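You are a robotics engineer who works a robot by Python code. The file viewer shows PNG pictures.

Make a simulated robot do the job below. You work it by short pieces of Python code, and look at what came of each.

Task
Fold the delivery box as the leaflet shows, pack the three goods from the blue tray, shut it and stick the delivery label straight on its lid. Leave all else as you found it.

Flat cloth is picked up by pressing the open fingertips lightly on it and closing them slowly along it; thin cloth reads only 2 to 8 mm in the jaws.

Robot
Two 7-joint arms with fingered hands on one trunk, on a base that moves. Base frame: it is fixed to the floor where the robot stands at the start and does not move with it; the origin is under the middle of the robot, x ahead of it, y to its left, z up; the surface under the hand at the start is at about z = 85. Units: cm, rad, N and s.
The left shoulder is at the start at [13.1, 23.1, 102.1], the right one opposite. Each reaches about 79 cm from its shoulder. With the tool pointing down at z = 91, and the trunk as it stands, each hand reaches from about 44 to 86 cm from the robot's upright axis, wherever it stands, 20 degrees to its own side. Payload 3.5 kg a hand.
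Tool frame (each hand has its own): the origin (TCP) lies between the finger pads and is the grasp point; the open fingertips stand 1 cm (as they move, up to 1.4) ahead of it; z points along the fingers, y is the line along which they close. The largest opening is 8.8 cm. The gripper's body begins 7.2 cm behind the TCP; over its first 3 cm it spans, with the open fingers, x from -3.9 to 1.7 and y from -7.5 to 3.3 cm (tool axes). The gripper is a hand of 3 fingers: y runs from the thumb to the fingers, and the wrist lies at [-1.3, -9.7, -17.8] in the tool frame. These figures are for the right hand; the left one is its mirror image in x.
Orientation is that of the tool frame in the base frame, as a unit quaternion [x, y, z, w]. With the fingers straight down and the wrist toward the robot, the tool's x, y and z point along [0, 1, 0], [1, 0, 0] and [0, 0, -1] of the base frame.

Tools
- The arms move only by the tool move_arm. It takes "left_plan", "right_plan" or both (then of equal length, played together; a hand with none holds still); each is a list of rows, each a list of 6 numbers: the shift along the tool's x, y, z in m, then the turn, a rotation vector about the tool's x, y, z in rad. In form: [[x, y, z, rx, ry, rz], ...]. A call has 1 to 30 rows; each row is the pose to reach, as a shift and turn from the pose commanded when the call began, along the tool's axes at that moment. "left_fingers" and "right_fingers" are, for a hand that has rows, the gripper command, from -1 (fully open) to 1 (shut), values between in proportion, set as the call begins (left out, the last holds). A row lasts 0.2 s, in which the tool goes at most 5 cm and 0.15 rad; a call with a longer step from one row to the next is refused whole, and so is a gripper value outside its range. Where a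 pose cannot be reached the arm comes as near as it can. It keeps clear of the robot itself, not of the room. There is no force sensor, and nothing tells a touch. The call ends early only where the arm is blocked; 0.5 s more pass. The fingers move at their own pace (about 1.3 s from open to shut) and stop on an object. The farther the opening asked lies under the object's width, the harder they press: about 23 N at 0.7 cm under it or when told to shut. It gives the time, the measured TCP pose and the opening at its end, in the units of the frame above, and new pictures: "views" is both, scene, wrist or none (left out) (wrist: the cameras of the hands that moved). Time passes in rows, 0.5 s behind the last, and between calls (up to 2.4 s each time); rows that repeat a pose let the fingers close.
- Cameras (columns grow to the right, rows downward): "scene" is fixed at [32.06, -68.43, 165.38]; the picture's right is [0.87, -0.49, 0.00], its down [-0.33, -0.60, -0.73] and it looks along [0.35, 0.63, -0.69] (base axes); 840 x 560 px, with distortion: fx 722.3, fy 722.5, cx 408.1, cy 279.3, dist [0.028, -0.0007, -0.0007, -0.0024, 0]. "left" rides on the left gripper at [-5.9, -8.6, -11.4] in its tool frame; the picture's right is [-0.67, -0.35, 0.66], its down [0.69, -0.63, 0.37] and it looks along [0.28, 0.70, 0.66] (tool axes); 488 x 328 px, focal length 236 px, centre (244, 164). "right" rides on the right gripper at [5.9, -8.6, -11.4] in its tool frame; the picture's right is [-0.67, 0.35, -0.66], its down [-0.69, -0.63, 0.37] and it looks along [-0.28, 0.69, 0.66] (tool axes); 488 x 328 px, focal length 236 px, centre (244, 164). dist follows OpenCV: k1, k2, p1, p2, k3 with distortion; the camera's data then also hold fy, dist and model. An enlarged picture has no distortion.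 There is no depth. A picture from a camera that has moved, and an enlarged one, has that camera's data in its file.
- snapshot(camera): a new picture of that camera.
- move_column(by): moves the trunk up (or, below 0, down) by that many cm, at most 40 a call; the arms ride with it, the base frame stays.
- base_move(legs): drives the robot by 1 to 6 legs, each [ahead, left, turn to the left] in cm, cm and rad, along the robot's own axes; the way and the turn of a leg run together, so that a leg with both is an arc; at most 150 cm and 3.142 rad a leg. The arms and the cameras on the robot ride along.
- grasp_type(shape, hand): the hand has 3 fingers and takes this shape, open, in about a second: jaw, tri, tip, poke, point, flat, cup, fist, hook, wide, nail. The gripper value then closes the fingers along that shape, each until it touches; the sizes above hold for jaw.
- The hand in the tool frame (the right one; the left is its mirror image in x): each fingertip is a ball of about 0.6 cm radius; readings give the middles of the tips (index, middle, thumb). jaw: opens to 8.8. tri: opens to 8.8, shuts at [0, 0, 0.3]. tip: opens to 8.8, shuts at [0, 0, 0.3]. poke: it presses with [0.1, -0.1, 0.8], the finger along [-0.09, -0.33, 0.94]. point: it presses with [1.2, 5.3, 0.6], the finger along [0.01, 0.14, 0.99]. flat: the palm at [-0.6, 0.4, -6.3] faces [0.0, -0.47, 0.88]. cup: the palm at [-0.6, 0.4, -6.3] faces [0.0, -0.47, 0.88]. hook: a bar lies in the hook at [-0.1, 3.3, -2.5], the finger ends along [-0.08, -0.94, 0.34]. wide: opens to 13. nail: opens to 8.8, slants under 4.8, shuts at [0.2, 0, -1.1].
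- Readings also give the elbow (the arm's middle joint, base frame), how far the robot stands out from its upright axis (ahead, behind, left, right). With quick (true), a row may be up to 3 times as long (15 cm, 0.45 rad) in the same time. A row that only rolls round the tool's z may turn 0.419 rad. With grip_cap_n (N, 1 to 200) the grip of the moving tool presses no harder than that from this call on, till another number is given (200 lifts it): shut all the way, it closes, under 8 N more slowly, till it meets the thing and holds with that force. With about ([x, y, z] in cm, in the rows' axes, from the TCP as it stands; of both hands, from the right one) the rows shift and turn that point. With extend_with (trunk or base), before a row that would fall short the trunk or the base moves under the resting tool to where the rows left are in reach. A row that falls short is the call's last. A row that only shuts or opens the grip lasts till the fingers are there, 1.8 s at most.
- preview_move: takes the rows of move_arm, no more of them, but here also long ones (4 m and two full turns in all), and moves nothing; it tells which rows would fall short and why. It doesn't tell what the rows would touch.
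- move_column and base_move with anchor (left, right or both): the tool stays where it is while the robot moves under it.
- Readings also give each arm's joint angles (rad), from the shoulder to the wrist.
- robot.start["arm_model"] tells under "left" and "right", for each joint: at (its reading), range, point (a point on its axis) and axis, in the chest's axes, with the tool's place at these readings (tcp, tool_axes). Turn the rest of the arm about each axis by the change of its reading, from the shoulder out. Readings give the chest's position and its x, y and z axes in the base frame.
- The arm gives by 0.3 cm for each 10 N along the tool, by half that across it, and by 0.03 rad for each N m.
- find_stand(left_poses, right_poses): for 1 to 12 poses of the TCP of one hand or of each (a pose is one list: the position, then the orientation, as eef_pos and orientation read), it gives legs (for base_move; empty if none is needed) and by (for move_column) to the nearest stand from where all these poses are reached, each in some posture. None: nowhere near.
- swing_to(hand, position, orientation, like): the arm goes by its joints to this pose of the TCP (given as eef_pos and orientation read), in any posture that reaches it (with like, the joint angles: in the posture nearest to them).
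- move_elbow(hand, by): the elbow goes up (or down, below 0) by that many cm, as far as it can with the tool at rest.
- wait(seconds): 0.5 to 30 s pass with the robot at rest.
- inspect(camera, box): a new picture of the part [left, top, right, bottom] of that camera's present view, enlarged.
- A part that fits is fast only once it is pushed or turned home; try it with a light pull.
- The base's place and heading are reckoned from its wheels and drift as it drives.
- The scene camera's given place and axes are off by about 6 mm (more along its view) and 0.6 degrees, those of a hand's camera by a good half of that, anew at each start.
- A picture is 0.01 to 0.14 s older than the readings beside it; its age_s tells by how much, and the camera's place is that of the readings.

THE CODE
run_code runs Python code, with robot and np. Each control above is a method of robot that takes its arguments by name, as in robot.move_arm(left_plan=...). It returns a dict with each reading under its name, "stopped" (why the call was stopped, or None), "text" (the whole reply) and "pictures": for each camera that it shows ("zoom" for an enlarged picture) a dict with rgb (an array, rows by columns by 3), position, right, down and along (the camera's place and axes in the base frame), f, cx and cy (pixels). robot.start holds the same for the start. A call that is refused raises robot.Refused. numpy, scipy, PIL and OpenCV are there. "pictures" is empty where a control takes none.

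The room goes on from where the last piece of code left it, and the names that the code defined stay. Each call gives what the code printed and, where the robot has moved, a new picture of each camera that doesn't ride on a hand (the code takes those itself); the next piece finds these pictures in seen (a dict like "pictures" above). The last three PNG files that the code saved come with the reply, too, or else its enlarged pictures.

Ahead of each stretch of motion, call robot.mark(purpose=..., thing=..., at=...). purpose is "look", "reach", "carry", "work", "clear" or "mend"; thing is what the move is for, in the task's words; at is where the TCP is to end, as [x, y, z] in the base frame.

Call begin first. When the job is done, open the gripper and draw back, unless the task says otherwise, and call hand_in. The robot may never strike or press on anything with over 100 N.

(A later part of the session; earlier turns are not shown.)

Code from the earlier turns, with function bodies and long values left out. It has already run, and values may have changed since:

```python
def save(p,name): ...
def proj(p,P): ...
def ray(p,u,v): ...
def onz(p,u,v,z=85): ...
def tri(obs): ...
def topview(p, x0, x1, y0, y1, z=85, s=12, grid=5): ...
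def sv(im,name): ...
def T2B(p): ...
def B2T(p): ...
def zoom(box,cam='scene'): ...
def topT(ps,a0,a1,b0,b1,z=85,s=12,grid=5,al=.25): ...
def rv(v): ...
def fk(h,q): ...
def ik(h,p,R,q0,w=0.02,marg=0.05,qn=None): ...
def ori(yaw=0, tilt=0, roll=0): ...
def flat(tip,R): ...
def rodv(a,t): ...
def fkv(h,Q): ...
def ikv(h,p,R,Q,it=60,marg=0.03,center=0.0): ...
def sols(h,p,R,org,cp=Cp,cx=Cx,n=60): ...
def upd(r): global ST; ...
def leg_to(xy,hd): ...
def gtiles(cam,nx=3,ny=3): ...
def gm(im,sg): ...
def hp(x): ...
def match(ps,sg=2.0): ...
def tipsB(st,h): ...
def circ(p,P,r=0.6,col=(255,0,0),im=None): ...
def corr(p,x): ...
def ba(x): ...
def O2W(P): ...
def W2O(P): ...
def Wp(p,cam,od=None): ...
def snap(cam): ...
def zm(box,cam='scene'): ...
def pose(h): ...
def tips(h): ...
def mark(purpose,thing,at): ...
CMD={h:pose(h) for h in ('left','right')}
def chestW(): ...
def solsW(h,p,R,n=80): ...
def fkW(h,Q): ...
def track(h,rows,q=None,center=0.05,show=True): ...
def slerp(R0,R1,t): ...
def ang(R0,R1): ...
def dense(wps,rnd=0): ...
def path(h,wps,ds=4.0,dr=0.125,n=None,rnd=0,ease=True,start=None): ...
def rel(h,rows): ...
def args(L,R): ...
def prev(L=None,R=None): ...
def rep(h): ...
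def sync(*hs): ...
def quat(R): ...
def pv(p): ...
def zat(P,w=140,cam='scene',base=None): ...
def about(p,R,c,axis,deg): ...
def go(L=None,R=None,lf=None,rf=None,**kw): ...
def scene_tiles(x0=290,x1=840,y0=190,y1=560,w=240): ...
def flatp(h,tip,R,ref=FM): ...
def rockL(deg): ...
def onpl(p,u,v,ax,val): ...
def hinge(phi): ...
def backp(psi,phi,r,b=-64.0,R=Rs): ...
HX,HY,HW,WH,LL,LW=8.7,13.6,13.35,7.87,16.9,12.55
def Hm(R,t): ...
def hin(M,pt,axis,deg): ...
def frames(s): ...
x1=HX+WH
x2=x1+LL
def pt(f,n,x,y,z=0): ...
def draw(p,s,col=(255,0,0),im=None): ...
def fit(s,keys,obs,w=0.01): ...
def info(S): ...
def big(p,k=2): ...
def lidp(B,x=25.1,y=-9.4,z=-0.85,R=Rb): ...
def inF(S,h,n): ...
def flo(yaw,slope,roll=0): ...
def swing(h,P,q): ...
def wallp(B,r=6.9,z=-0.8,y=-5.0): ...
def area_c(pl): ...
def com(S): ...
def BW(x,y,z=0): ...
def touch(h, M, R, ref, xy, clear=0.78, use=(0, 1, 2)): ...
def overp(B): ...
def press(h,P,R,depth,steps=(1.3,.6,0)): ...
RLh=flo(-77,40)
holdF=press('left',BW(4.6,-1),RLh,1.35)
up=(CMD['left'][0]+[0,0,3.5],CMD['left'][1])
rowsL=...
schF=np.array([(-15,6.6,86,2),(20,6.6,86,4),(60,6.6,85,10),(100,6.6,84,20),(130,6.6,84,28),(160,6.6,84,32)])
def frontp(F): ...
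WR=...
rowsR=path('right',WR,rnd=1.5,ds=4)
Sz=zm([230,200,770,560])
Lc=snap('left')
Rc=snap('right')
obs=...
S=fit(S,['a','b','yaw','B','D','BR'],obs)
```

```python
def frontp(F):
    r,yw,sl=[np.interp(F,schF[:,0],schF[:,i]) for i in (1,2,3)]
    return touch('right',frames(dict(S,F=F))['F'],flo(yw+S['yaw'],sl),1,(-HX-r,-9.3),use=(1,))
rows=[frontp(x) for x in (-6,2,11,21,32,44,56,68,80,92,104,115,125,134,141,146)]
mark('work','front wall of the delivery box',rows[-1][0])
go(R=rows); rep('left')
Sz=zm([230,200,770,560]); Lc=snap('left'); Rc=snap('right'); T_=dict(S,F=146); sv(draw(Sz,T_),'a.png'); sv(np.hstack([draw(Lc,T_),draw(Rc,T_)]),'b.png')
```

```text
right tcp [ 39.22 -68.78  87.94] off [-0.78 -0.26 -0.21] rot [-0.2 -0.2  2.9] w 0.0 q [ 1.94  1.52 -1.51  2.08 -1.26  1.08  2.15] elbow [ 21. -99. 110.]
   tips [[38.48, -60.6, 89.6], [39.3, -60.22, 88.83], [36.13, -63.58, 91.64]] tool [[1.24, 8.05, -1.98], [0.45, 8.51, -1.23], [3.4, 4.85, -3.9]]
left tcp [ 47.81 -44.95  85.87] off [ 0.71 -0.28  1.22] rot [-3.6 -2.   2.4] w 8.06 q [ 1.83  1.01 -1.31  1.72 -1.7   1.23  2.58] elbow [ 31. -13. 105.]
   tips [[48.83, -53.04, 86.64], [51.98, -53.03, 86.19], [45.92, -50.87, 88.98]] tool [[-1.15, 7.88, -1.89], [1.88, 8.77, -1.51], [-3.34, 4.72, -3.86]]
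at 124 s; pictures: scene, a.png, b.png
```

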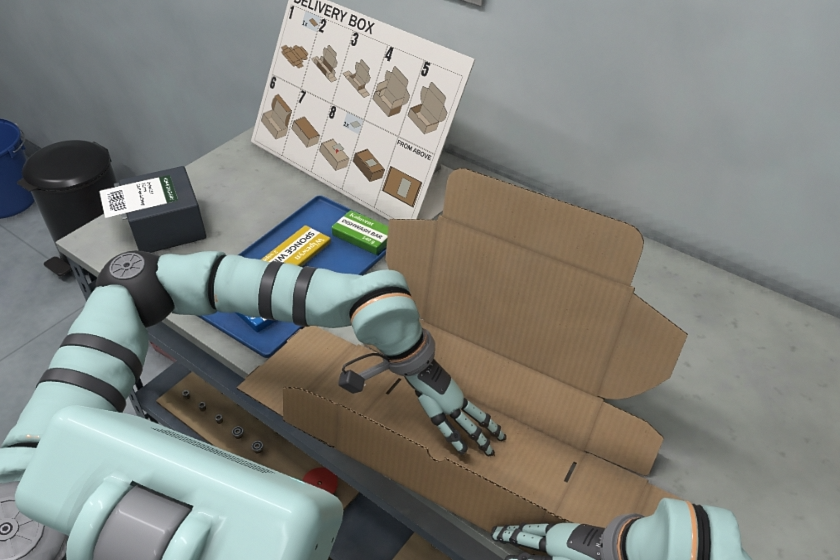

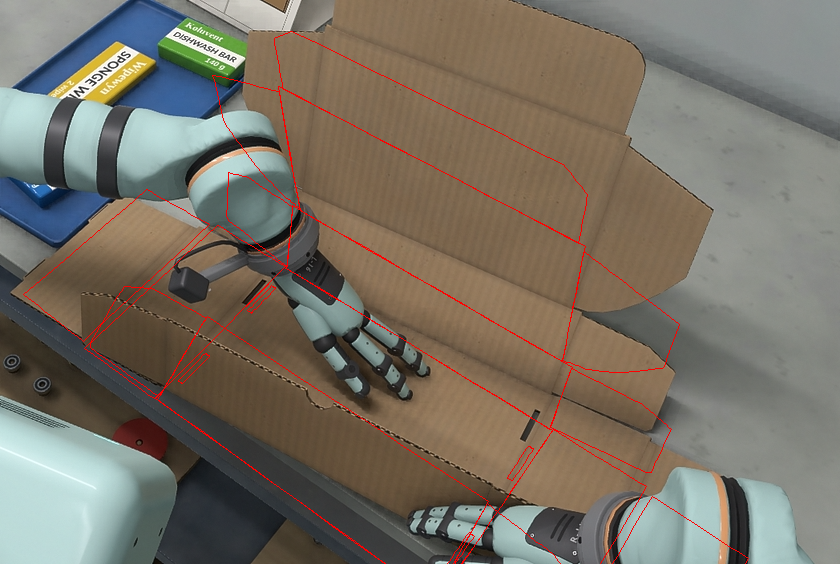

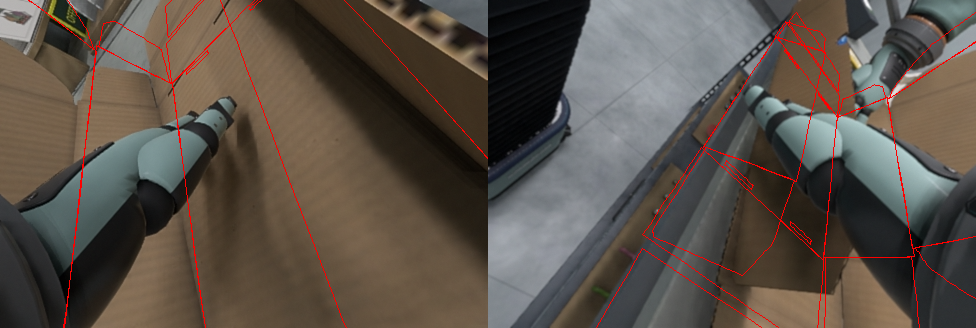

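```python
r=upd(robot.wait(seconds=1)); rep('left'); rep('right')
Sz=zm([220,150,790,560]); Lc=snap('left'); Rc=snap('right'); save(Sz,'a.png'); sv(big(Lc),'b.png'); sv(big(Rc),'c.png')
```

```text
left tcp [ 47.69 -44.91  85.87] off [ 0.59 -0.24  1.22] rot [-3.7 -1.8  2.6] w 0.03 q [ 1.83  1.02 -1.31  1.73 -1.7   1.23  2.58] elbow [ 31. -14. 105.]
   tips [[48.75, -53.16, 86.66], [50.97, -53.36, 86.27], [45.84, -50.84, 89.0]] tool [[-1.2, 8.04, -1.92], [0.88, 8.88, -1.62], [-3.34, 4.72, -3.86]]
right tcp [ 39.28 -68.78  87.99] off [-0.73 -0.26 -0.16] rot [-0.4 -0.1  2.8] w 0.0 q [ 1.94  1.51 -1.51  2.08 -1.26  1.08  2.15] elbow [ 21. -99. 110.]
   tips [[38.51, -60.52, 89.87], [39.52, -60.1, 88.93], [36.19, -63.56, 91.67]] tool [[1.29, 8.11, -2.24], [0.31, 8.63, -1.31], [3.4, 4.85, -3.9]]
at 125 s; pictures: scene, a.png, b.png, c.png
```

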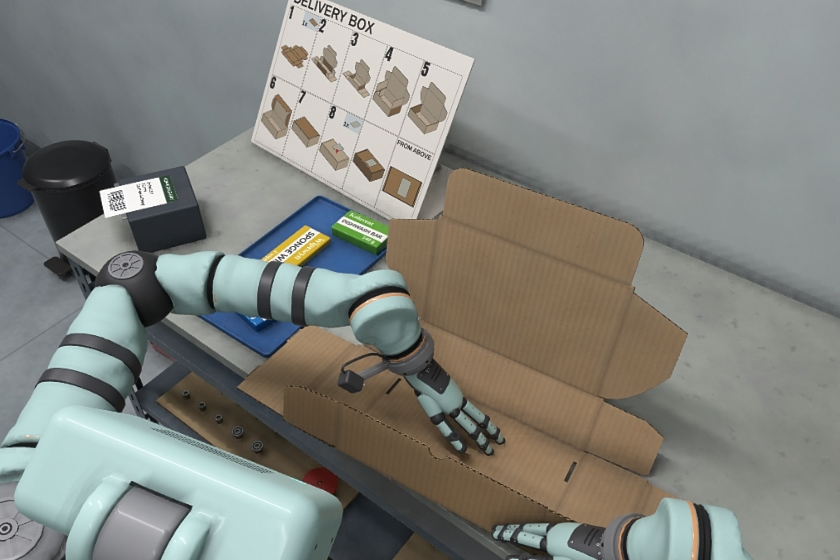

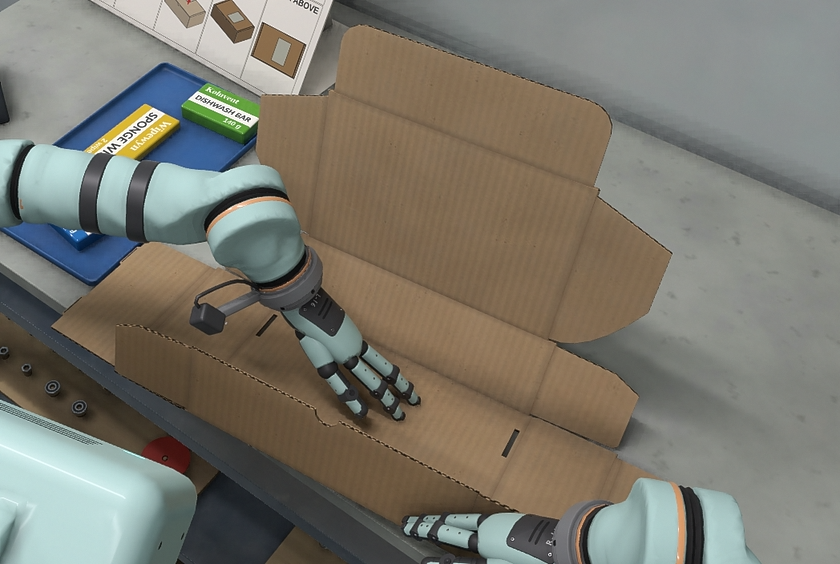

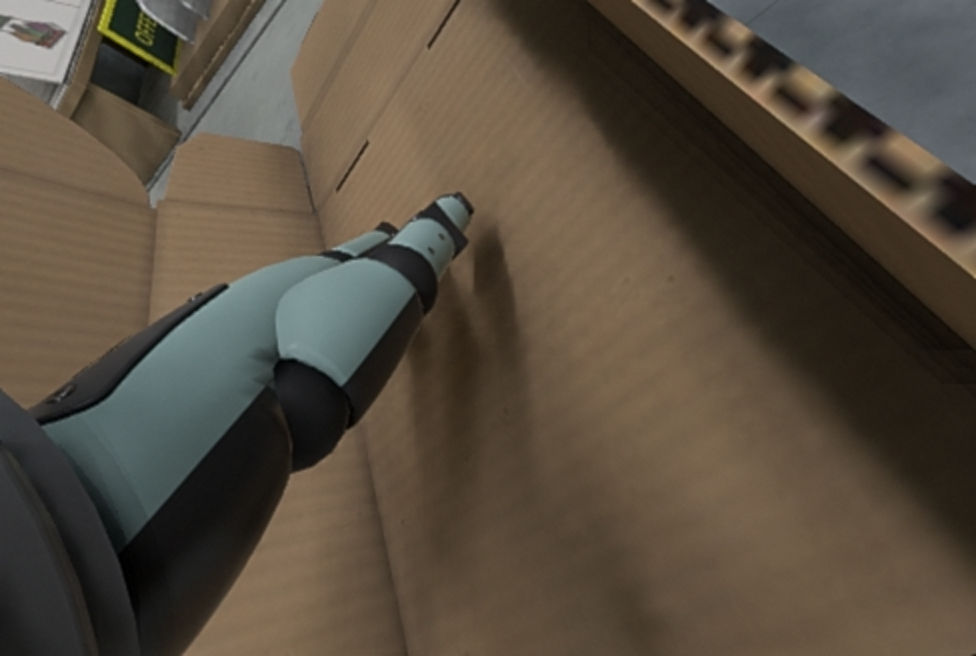

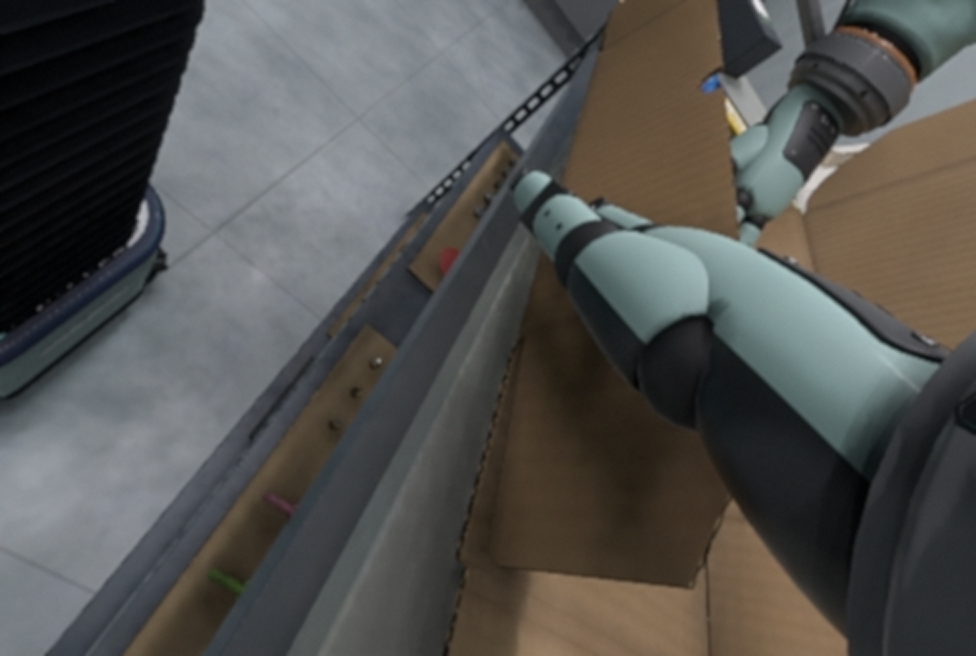

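```python
obs=[(Sz,'base',6.3,12.97,275,316),(Sz,'base',2.85,12.97,258,335),(Sz,'base',6.3,-12.97,517,430),(Sz,'base',2.85,-12.97,503,457),(Sz,'IL',-8.05,30,52,324),(Sz,'base',HX,-HW,530,414),
(Sz,'D',x1,-LW,550,340),(Sz,'D',x2,LW,332,91),(Sz,'D',x2,-LW,599,189),(Sz,'DR',30.3,-19.55,672,254),(Sz,'DL',30.3,19.55,261,95),(Sz,'BR',14.8,-21.5,639,397),
(Sz,'F',-x1,HW,191,346),(Sz,'base',-HX,HW,184,406),(Sz,'FL',-14.8,21.5,116,325),(Sz,'F',-x1,0,329,422),
(Lc,'base',6.3,-12.97,338/2,190/2),(Lc,'base',2.85,-12.97,366/2,142/2),(Lc,'base',-2.85,-12.97,430/2,47/2),(Lc,'D',x1,-LW,153/2,208/2),(Rc,'FR',-14.8,-21.5,692/2,585/2),(Rc,'FR',-9.25,-21.5,500/2,567/2),(Rc,'base',-HX,-HW,521/2,340/2)]
S=fit(dict(S,a=48,pitch=-10,z=86.5,F=100),['a','b','z','yaw','pitch','roll','B','D','F','FR','FL','BR'],obs); info(S); print(inF(S,'right','F'))
sv(draw(Sz,S),'a.png'); sv(np.hstack([draw(Lc,S),draw(Rc,S)]),'b.png')
```

```text
{'a': 47.18, 'b': -50.15, 'z': 86.44, 'yaw': 6.35, 'pitch': -7.83, 'roll': 0.1, 'B': 72.29, 'D': 15.49, 'F': 92.96, 'FR': 7.9, 'FL': -1.03, 'BR': -4.86} res mm [1.9 0.1 1.  0.7 4.9 1.6 1.2 2.7 1.7 1.7 1.2 1.2 1.  4.2 1.3 5.3 1.6 1.  0.8 0.8 1.  0.7 2.5]
corner (-8.7, 13.6) [ 37.118 -37.581  87.645]
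corner (-8.7, -13.6) [ 40.12  -64.615  87.6  ]
corner (8.7, 13.6) [ 54.25  -35.675  85.275]
corner (8.7, -13.6) [ 57.252 -62.709  85.23 ]
left in base [[1.18, -3.17, 0.39], [3.39, -3.61, 0.31], [-1.75, -0.53, 2.35]]
right in base [[-10.15, -9.35, 2.09], [-8.98, -9.05, 1.29], [-13.0, -12.11, 3.51]]
right in B [[4.96, -9.35, 18.59], [4.56, -9.05, 17.23], [5.45, -12.11, 21.74]]
[[-10.71  -9.35  -1.55]
 [ -9.98  -9.05  -0.34]
 [-11.99 -12.11  -4.48]]
at 125 s; pictures: a.png, b.png
```

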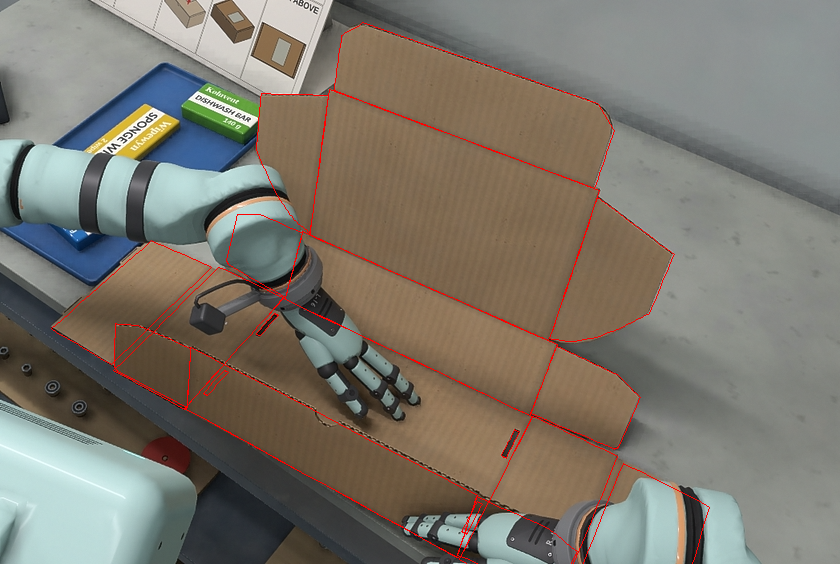

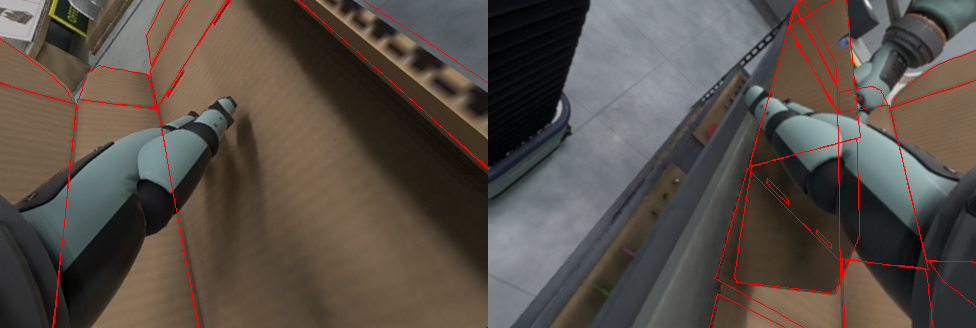

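```python
e=flatp('right',[35.6,-60.3,90.0],flo(84,20))
mark('mend','front wall of the delivery box',e[0])
go(R=path('right',[flatp('right',[37.6,-60.3,89.0],flo(84,26)),e],ds=1.2)); rep('left')
Sz=zm([220,150,790,560]); Lc=snap('left'); Rc=snap('right'); T_=dict(S,z=85.17,pitch=0,roll=0,F=55,B=84); sv(draw(Sz,T_),'a.png'); sv(big(Lc),'b.png'); sv(big(Rc),'c.png')
```

```text
right tcp [ 33.73 -68.77  87.28] off [-0.06 -0.03  0.14] rot [-0.3  0.1 -0.2] w 8.04 q [ 1.8   1.73 -1.47  2.32 -1.09  0.82  2.14] elbow [  15. -102.  109.]
   tips [[33.59, -60.96, 90.49], [35.94, -60.13, 90.47], [30.81, -64.16, 91.8]] tool [[0.98, 8.12, -2.13], [-1.26, 9.18, -1.97], [3.4, 4.85, -3.9]]
left tcp [ 47.38 -44.79  85.43] off [ 0.28 -0.12  0.78] rot [-2.8 -1.   0.9] w 0.03 q [ 1.83  1.01 -1.32  1.72 -1.69  1.25  2.55] elbow [ 31. -14. 105.]
   tips [[48.38, -53.18, 86.29], [49.69, -53.36, 85.47], [45.39, -50.71, 88.49]] tool [[-1.04, 8.14, -2.16], [0.19, 8.76, -1.42], [-3.34, 4.72, -3.86]]
at 127 s; pictures: scene, a.png, b.png, c.png
```

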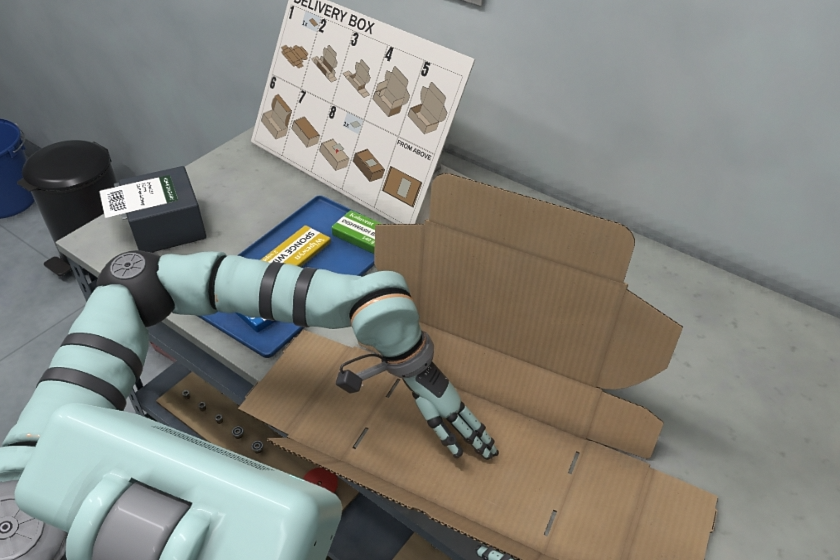

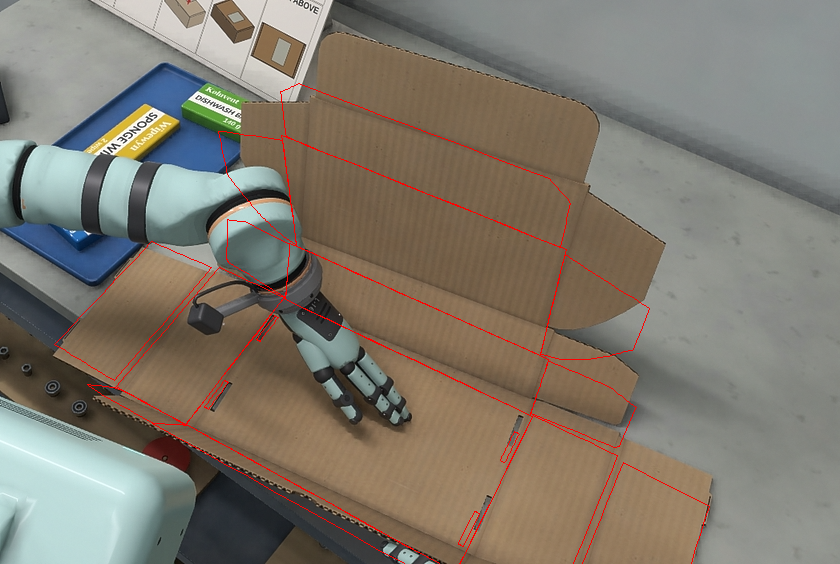

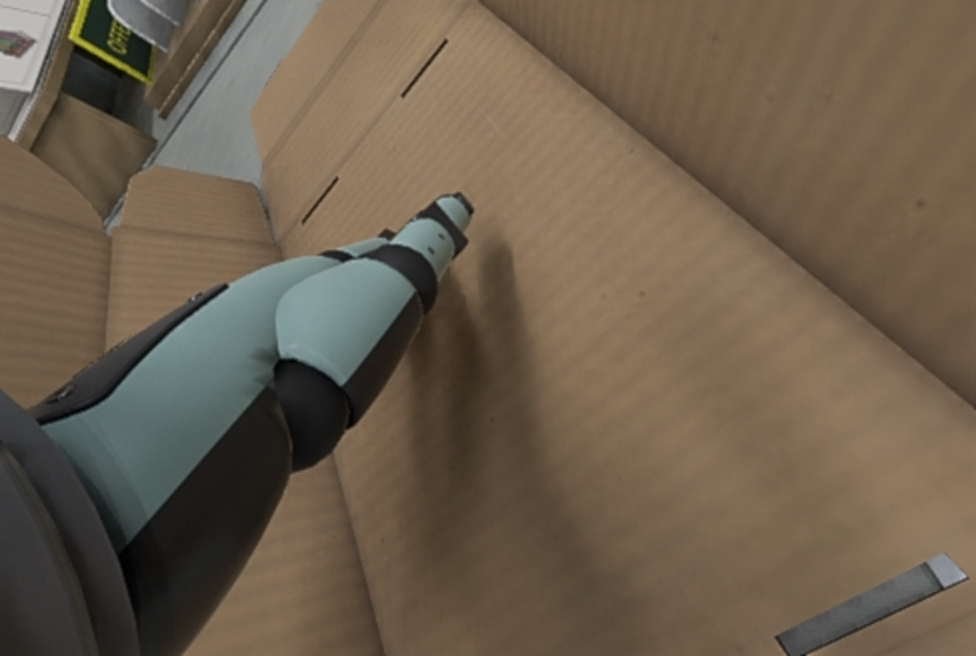

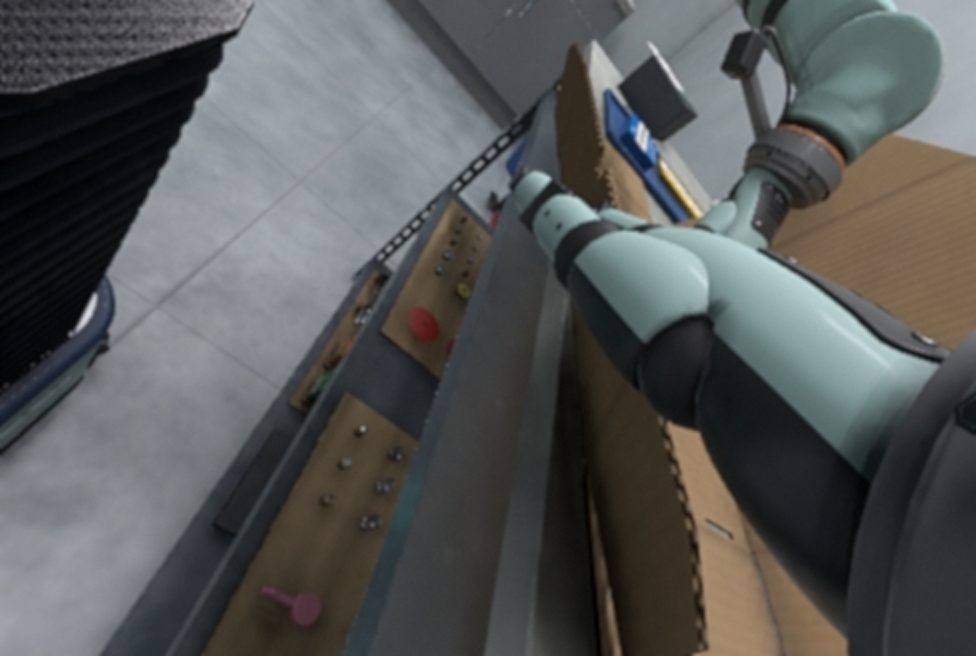

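```python
obs=[(Sz,'base',-2.85,12.97,229,383),(Sz,'base',-6.3,12.97,211,411),(Sz,'base',6.3,-12.97,521,416),(Sz,'base',2.85,-12.97,507,446),(Sz,'base',-2.85,-12.97,488,497),(Sz,'IL',-8.05,30,51,352),(Sz,'IR',8.05,-30,711,478),(Sz,'base',HX,-HW,533,401),
(Sz,'D',x1,-LW,547,326),(Sz,'D',x2,LW,311,96),(Sz,'D',x2,-LW,589,184),(Sz,'DR',30.3,-19.55,666,243),(Sz,'DL',30.3,19.55,241,103),(Sz,'BR',14.8,-21.5,639,377),(Sz,'FL',-14.8,21.5,94,397),
(Lc,'base',6.3,-12.97,304/2,222/2),(Lc,'base',2.85,-12.97,337/2,178/2),(Lc,'base',-2.85,-12.97,403/2,97/2),(Lc,'base',-6.3,-12.97,446/2,41/2),(Lc,'base',-2.85,12.97,790/2,648/2),(Lc,'base',-6.3,12.97,957/2,566/2),(Lc,'D',x1,-LW,108/2,233/2),(Rc,'FR',-14.8,-21.5,705/2,652/2)]
S=fit(dict(S,z=85.17,pitch=0,roll=0,F=60,FL=0,FR=5),['a','b','yaw','B','D','F','BR'],obs); print(inF(S,'right','F'),inF(S,'left','base'))
sv(draw(Sz,S),'a.png'); sv(np.hstack([draw(Lc,S),draw(Rc,S)]),'b.png')
```

```text
{'a': 48.01, 'b': -50.19, 'yaw': 10.41, 'B': 70.73, 'D': 13.53, 'F': 52.22, 'BR': -5.14} res mm [1.  0.6 1.5 1.6 1.1 5.  0.7 1.8 2.5 0.7 1.2 0.6 1.2 0.  2.8 1.4 0.8 0.2 0.8 1.7 1.5 1.7 0.4]
[[-17.45  -7.99  -2.6 ]
 [-15.93  -7.6   -0.68]
 [-20.52 -10.63  -4.42]] [[-0.17 -3.    1.12]
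 [ 1.09 -3.43  0.3 ]
 [-2.67 -0.04  3.32]]
at 127 s; pictures: a.png, b.png
```

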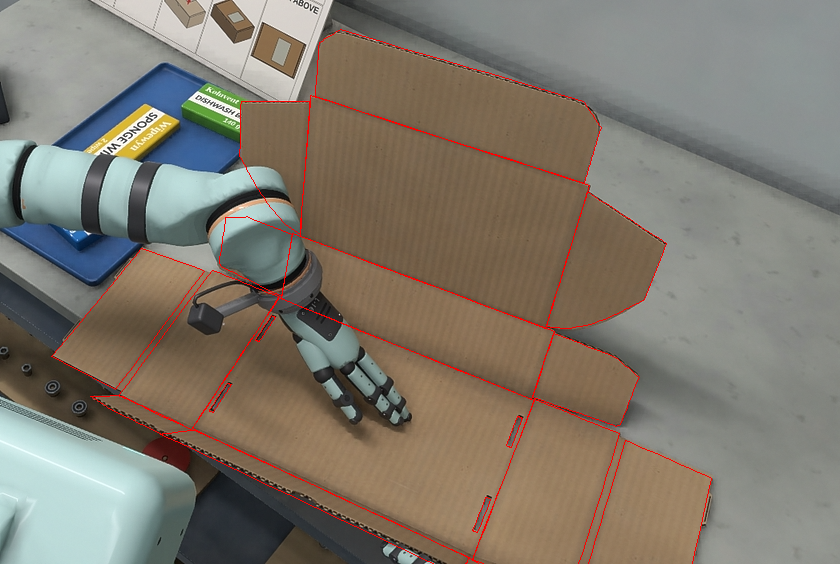

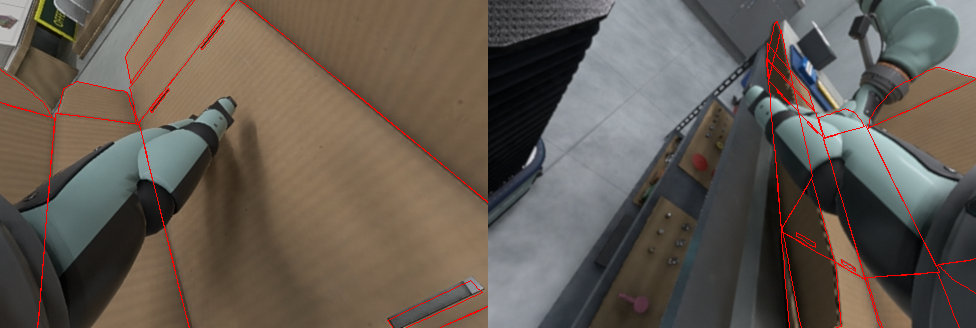

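```python
def lift(h,d=(1.3,2.8)): return [(CMD[h][0]+[0,0,x],CMD[h][1]) for x in d]
RLh=flo(-84+S['yaw'],40)
l0=lift('left'); rowsL=l0+path('left',[flatp('left',BW(5.2,-2.5,2.4),RLh),flatp('left',BW(5.2,-2.5,1.3),RLh)],ds=2,start=l0[-1],rnd=.5)+press('left',BW(5.2,-2.5),RLh,1.6)
schF=np.array([(40,6.7,74,14),(70,6.8,74,18),(100,6.8,74,24),(130,6.7,76,30),(160,6.7,78,32)])
def frontp(F):
    r,yw,sl=[np.interp(F,schF[:,0],schF[:,i]) for i in (1,2,3)]
    return touch('right',frames(dict(S,F=F))['F'],flo(yw+S['yaw'],sl),1,(-HX-r,-3.5),use=(1,))
rowsR=path('right',[frontp(44)],n=len(rowsL)); track('right',rowsR+[frontp(x) for x in range(50,152,20)],show=4)
mark('reach','front wall of the delivery box',rowsR[-1][0])
go(L=rowsL,R=rowsR)
mark('work','front wall of the delivery box',frontp(148)[0])
go(R=[frontp(x) for x in (52,62,73,84,95,104,112)]); rep('left')
Sz=zm([220,150,790,560]); Lc=snap('left'); Rc=snap('right'); T_=dict(S,F=112); sv(draw(Sz,T_),'a.png'); sv(np.hstack([draw(Lc,T_),draw(Rc,T_)]),'b.png')
```

```text
0 [ 1.78  1.71 -1.46  2.3  -1.07  0.81  2.13] err 0.00 elbow [  16. -102.  109.] wrist [ 34. -81. 103.]
4 [ 1.73  1.66 -1.44  2.33 -1.08  0.71  2.19] err 0.00 elbow [  17. -102.  108.] wrist [ 33. -79. 102.]
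8 [ 1.7   1.62 -1.44  2.35 -1.1   0.63  2.24] err 0.00 elbow [  18. -102.  108.] wrist [ 33. -78. 101.]
12 [ 1.92  1.4  -1.44  2.04 -1.24  1.01  2.29] err 0.00 elbow [ 24. -97. 109.] wrist [ 40. -74. 107.]
14 [ 1.93  1.25 -1.47  1.83 -1.3   1.14  2.17] err 0.00 elbow [ 27. -94. 109.] wrist [ 45. -72. 106.]
left tcp [ 50.16 -43.31  85.14] off [ 0.03 -0.02  0.74] rot [-2.3 -1.   0. ] w 0.03 q [ 1.83  0.99 -1.32  1.61 -1.67  1.27  2.48] elbow [ 31. -14. 105.]
   tips [[51.53, -51.64, 85.94], [53.7, -52.04, 85.54], [48.44, -49.33, 88.16]] tool [[-1.04, 8.14, -2.16], [0.92, 9.19, -1.92], [-3.34, 4.72, -3.86]]
right tcp [ 33.04 -64.39  85.38] off [-0.05 -0.03 -0.16] rot [-0.4  0.3 -0. ] w 8.04 q [ 1.75  1.63 -1.49  2.37 -1.1   0.61  2.26] elbow [  18. -102.  108.]
   tips [[32.81, -56.91, 89.31], [34.78, -56.15, 88.84], [30.05, -60.24, 90.3]] tool [[0.98, 8.12, -2.13], [-0.91, 8.94, -1.47], [3.4, 4.85, -3.9]]
right tcp [ 40.02 -63.66  89.59] off [-0.2   0.01 -0.2 ] rot [-0.  -0.3  0.4] w 8.04 q [ 2.02  1.42 -1.53  2.06 -1.2   0.98  2.28] elbow [ 24. -97. 110.]
   tips [[39.64, -55.56, 91.95], [41.27, -55.06, 91.44], [36.97, -58.68, 93.62]] tool [[0.98, 8.12, -2.13], [-0.6, 8.72, -1.59], [3.4, 4.85, -3.9]]
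left tcp [ 50.18 -43.51  85.09] off [ 0.05 -0.23  0.69] rot [-2.2 -0.9  0.2] w 8.07 q [ 1.84  1.   -1.32  1.61 -1.68  1.28  2.48] elbow [ 32. -14. 105.]
   tips [[51.48, -51.74, 85.78], [53.74, -52.27, 85.52], [48.48, -49.54, 88.1]] tool [[-1.1, 8.03, -2.05], [0.91, 9.21, -1.98], [-3.34, 4.72, -3.86]]
at 131 s; pictures: scene, a.png, b.png
```

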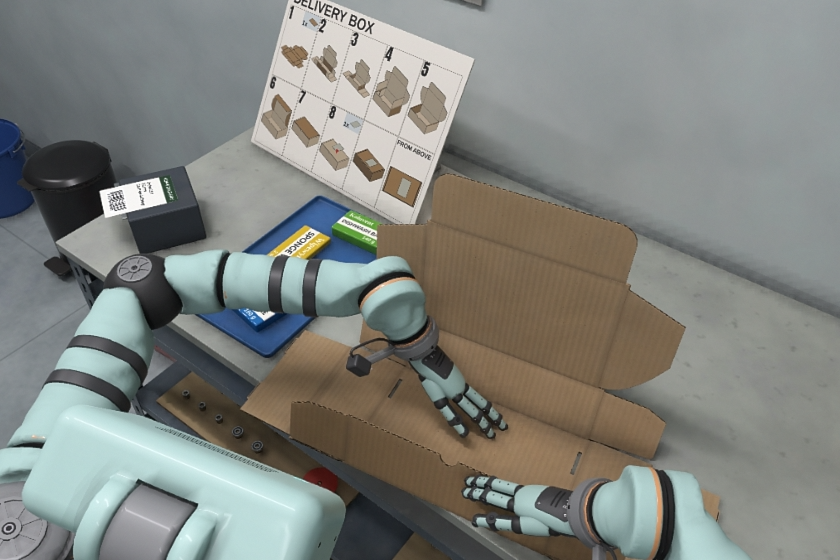

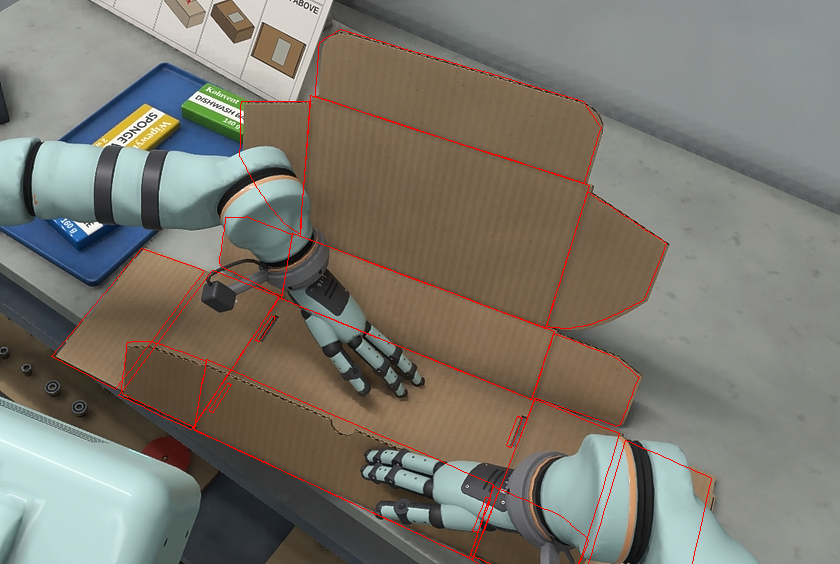

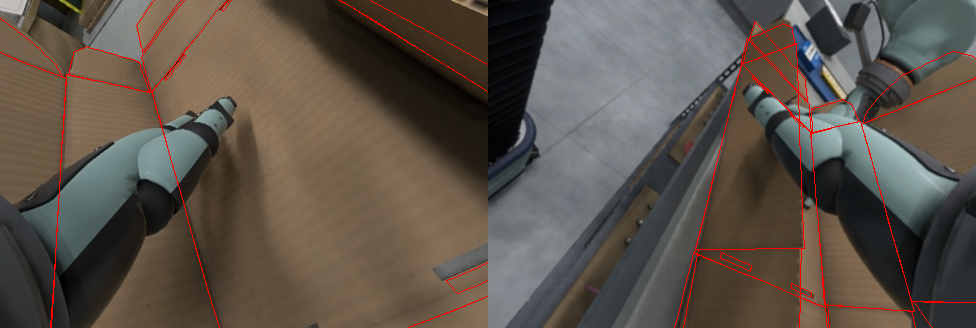

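```python
go(R=[frontp(x) for x in (120,129,138,146,152,157,160,160)]); rep('left')
Sz=zm([220,150,790,560]); Lc=snap('left'); Rc=snap('right'); T_=dict(S,F=148); sv(draw(Sz,T_),'a.png'); sv(np.hstack([draw(Lc,T_),draw(Rc,T_)]),'b.png'); print(inF(T_,'right','F'))
```

```text
right tcp [ 44.65 -63.22  87.59] off [-0.21 -0.09  0.46] rot [ 2.2 -0.4  1.1] w 8.04 q [ 1.99  1.25 -1.55  1.83 -1.22  1.08  2.1 ] elbow [ 28. -94. 109.]
   tips [[43.73, -55.03, 89.47], [45.2, -53.72, 89.74], [41.27, -58.23, 91.32]] tool [[0.98, 8.12, -2.13], [-0.48, 9.44, -2.43], [3.4, 4.85, -3.9]]
left tcp [ 50.22 -43.63  85.4 ] off [ 0.09 -0.34  1.  ] rot [-2.6 -1.2  0.4] w 0.03 q [ 1.83  1.   -1.31  1.61 -1.68  1.27  2.49] elbow [ 32. -14. 105.]
   tips [[51.55, -51.85, 86.15], [53.83, -51.92, 85.66], [48.52, -49.65, 88.44]] tool [[-1.1, 8.03, -2.05], [1.06, 8.83, -1.67], [-3.34, 4.72, -3.86]]
[[-14.05  -3.99  -1.73]
 [-15.62  -2.96  -1.07]
 [-12.49  -6.69  -4.89]]
at 134 s; pictures: scene, a.png, b.png
```

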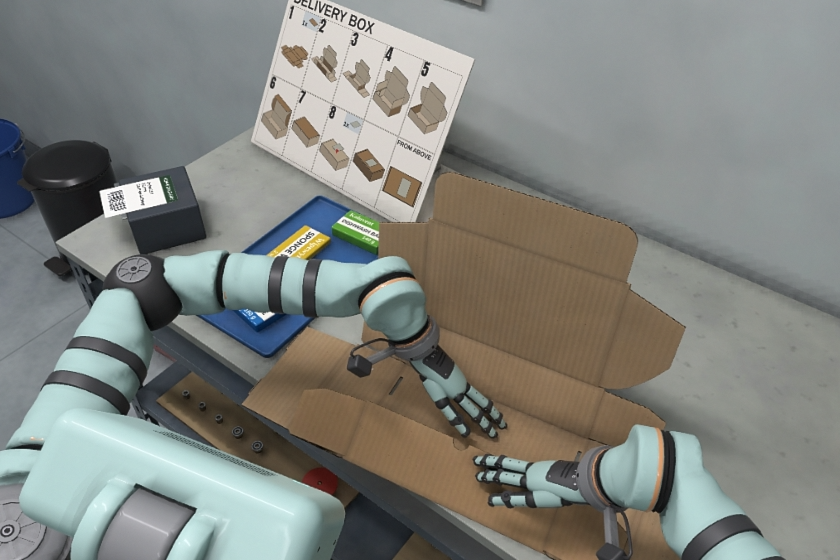

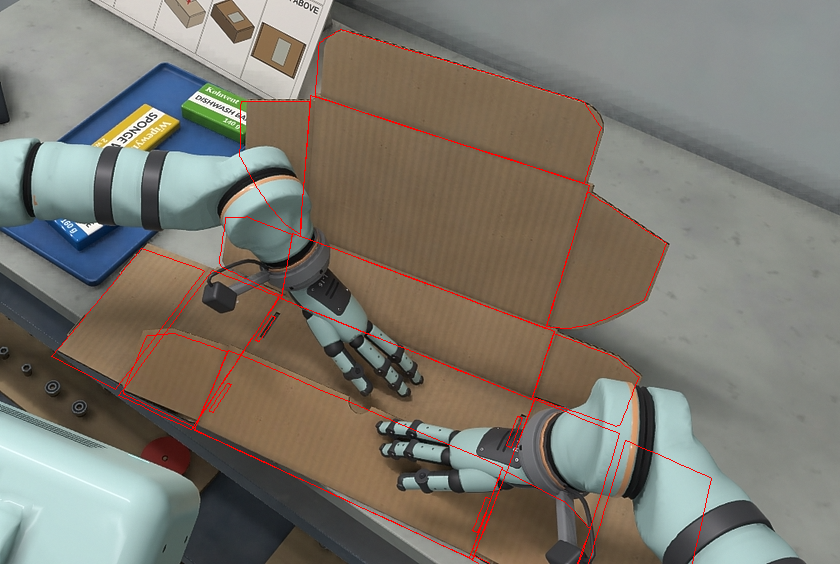

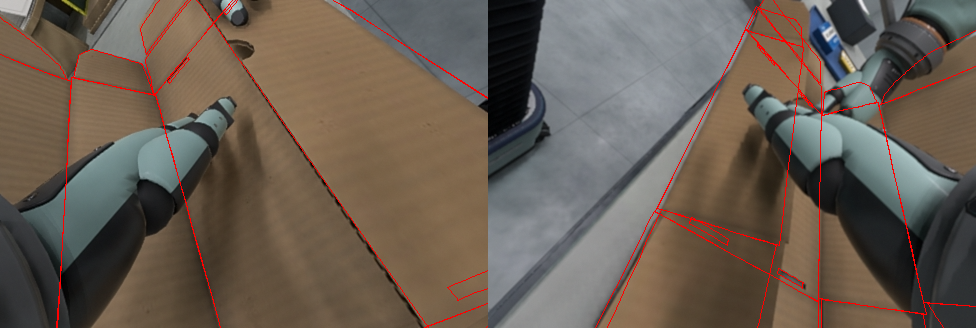

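```python
rows=[frontp(x) for x in (152,140,126,112,98,85,73,63,57)]
mark('clear','front wall of the delivery box',rows[-1][0])
go(R=rows); rep('left')
Sz=zm([220,150,790,560]); Lc=snap('left'); Rc=snap('right'); T_=dict(S,F=80); sv(draw(Sz,T_),'a.png'); sv(big(Lc),'b.png'); sv(big(Rc),'c.png')
```

```text
right tcp [ 33.94 -64.4   86.87] off [-0.17 -0.12 -0.06] rot [-0.2  0.1 -0.3] w 8.04 q [ 1.83  1.62 -1.49  2.34 -1.12  0.68  2.3 ] elbow [  18. -101.  109.]
   tips [[33.74, -56.81, 90.59], [35.69, -56.2, 90.2], [30.96, -60.1, 91.67]] tool [[0.98, 8.12, -2.13], [-0.9, 8.83, -1.59], [3.4, 4.85, -3.9]]
left tcp [ 50.27 -43.63  85.31] off [ 0.14 -0.34  0.91] rot [-2.7 -1.1  0.4] w 0.03 q [ 1.84  1.   -1.31  1.62 -1.68  1.27  2.49] elbow [ 32. -14. 105.]
   tips [[51.61, -51.85, 86.07], [53.81, -51.97, 85.56], [48.59, -49.64, 88.36]] tool [[-1.1, 8.03, -2.05], [0.97, 8.86, -1.66], [-3.34, 4.72, -3.86]]
at 136 s; pictures: scene, a.png, b.png, c.png
```

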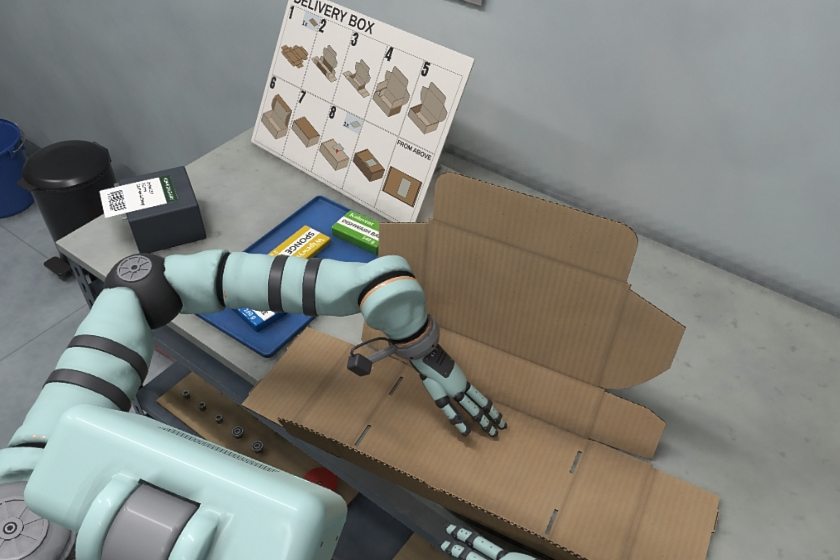

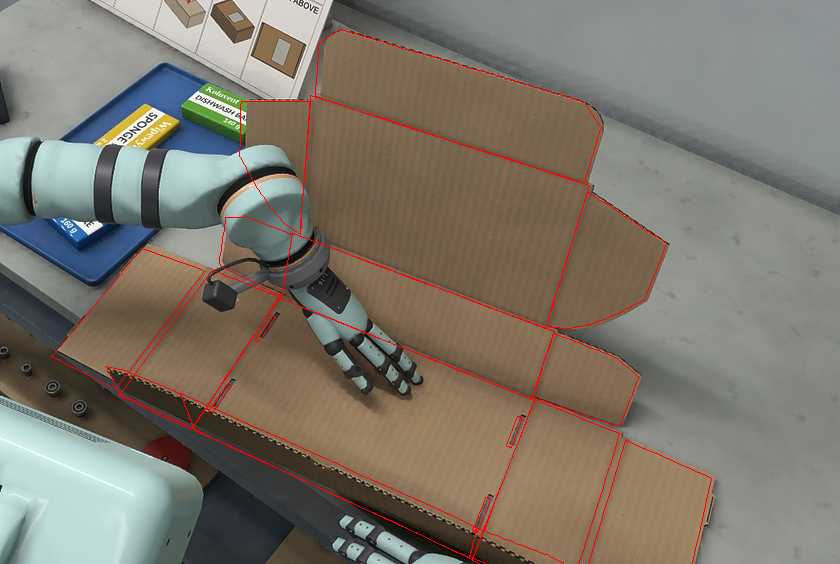

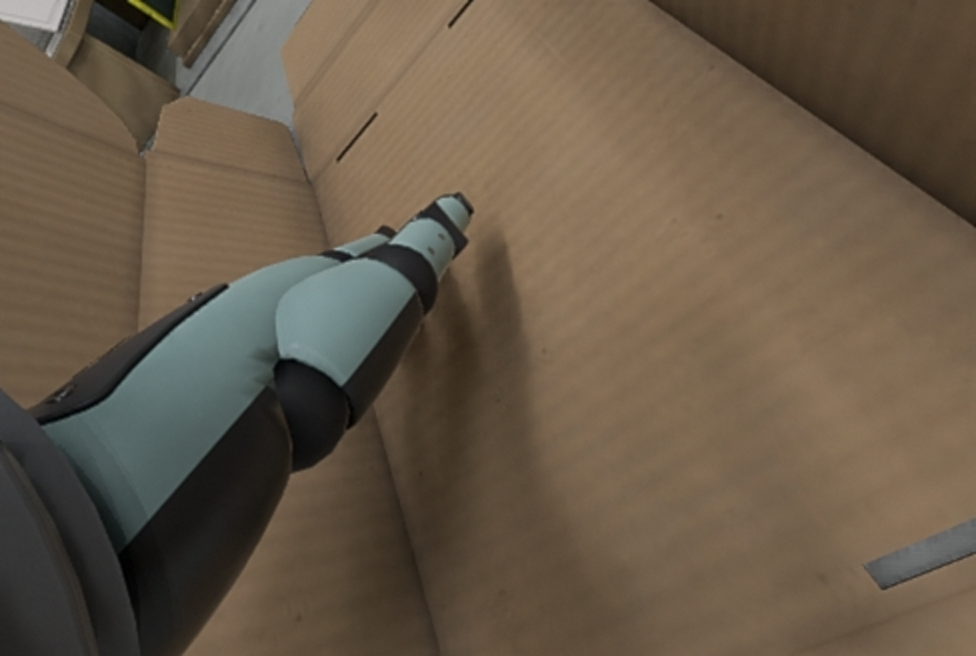

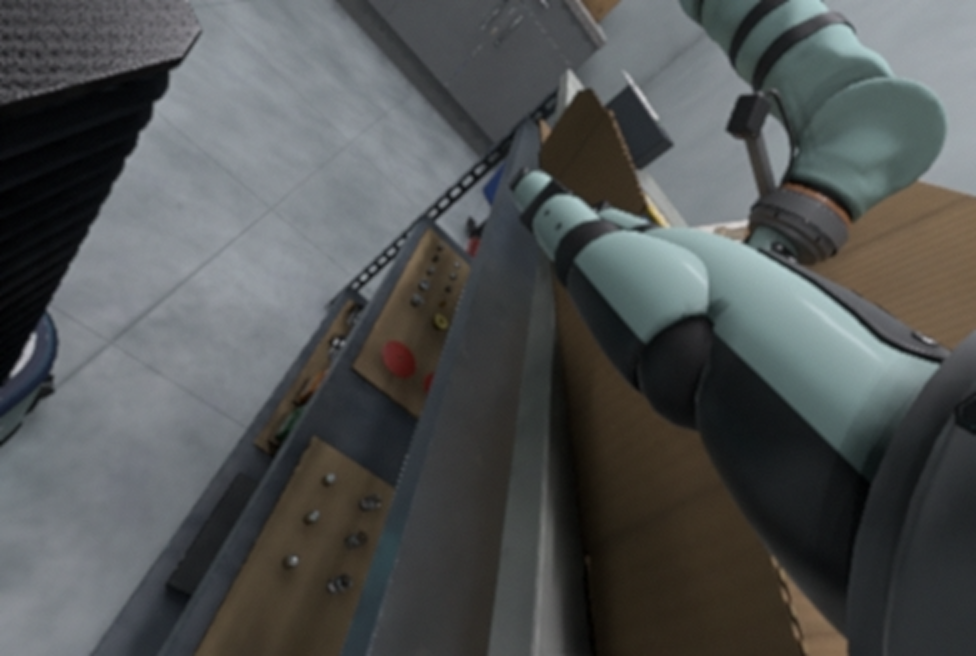

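```python
obs=[(Sz,'base',-2.85,12.97,233,380),(Sz,'base',6.3,12.97,278,314),(Sz,'base',6.3,-12.97,523,416),(Sz,'base',2.85,-12.97,510,446),(Sz,'base',-2.85,-12.97,491,496),(Sz,'IL',-8.05,30,57,350),(Sz,'IR',8.05,-30,714,480),(Sz,'FL',-14.8,21.5,110,369),
(Lc,'base',6.3,-12.97,338/2,160/2),(Lc,'base',2.85,-12.97,376/2,114/2),(Lc,'base',-2.85,12.97,874/2,576/2),(Lc,'D',x1,-LW,143/2,151/2),(Sz,'D',x2,-LW,593,184),(Sz,'DR',30.3,-19.55,669,243)]
S=fit(dict(S,F=80,FL=-3),['a','b','yaw','B','D','F'],obs)
def carry(P,S0,S1):
    M=frames(S1)['base']@np.linalg.inv(frames(S0)['base']); return (M@np.r_[P[0],1])[:3],M[:3,:3]@P[1]
ST_=dict(S,a=44.4,b=-53,yaw=-0.5)
Ld=carry(CMD['left'],S,ST_); dl=path('left',[Ld],ds=1.1,dr=0.035)
WR=[flatp('right',[33,-58,90.5],flo(85,15)),flatp('right',[32.5,-80,89],flo(82,14)),flatp('right',[36.5,-86.5,83],flo(80,12))]
rowsR=path('right',WR,rnd=2,ds=4); rowsL=[CMD['left']]*5+dl; print(len(rowsR),len(dl))
track('right',rowsR,show=3); prev(rowsL,rowsR)
mark('work','delivery box',Ld[0])
go(L=rowsL,R=rowsR)
sv(topT(scene_tiles(260),22,92,-90,-15,z=85.17,s=13),'a.png'); Sz=zm([220,150,790,560]); Lc=snap('left'); Rc=snap('right'); sv(draw(Sz,ST_),'b.png'); sv(np.hstack([draw(Lc,ST_),draw(Rc,ST_)]),'c.png')
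```

```text
{'a': 48.38, 'b': -50.28, 'yaw': 9.69, 'B': 74.57, 'D': 8.04, 'F': 77.87} res mm [0.4 0.2 0.7 1.2 1.  1.7 0.8 3.1 1.5 1.2 1.6 1.2 1.1 1.5]
10 7
0 [ 1.78  1.69 -1.47  2.38 -1.05  0.68  2.2 ] err 0.00 elbow [  17. -102.  109.] wrist [ 32. -79. 102.]
3 [ 1.6   2.02 -1.46  2.29 -0.74  0.94  1.53] err 0.00 elbow [   7. -104.  110.] wrist [ 31. -91. 101.]
6 [ 1.49  2.13 -1.55  2.   -0.68  1.26  1.04] err 0.00 elbow [   4. -104.  111.] wrist [  30. -102.  100.]
9 [ 1.37  1.94 -1.63  1.66 -0.58  1.37  0.75] err 0.00 elbow [   9. -104.  108.] wrist [  33. -109.   93.]
every row is in reach
left fingertips at the last pose, as now bent (base frame): [[65.2, -31.6, 84.8], [67.2, -31.3, 84.2], [61.7, -30.1, 87.2]]
right fingertips at the last pose, as now bent (base frame): [[65.8, -66.4, 83.2], [67.4, -65.1, 82.9], [64.2, -70.5, 84.1]]
left tcp [ 47.58 -46.3   85.39] off [0.22 0.14 0.99] rot [-3.5 -1.3  1. ] w 0.03 q [ 1.84  0.96 -1.3   1.67 -1.66  1.27  2.41] elbow [ 32. -15. 105.]
   tips [[47.51, -54.61, 86.24], [49.45, -55.3, 85.67], [44.88, -51.91, 88.47]] tool [[-1.1, 8.03, -2.05], [0.72, 9.03, -1.59], [-3.34, 4.72, -3.86]]
right tcp [ 34.02 -94.56  79.01] off [-0.16 -0.23  0.04] rot [-0.  -0.1  0.2] w 8.04 q [ 1.51  1.96 -1.77  1.66 -0.6   1.38  0.74] elbow [   8. -104.  109.]
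   tips [[34.28, -87.29, 83.3], [36.28, -86.79, 82.98], [31.28, -90.45, 84.1]] tool [[0.98, 8.12, -2.13], [-0.9, 8.83, -1.59], [3.4, 4.85, -3.9]]
at 139 s; pictures: scene, a.png, b.png, c.png
```

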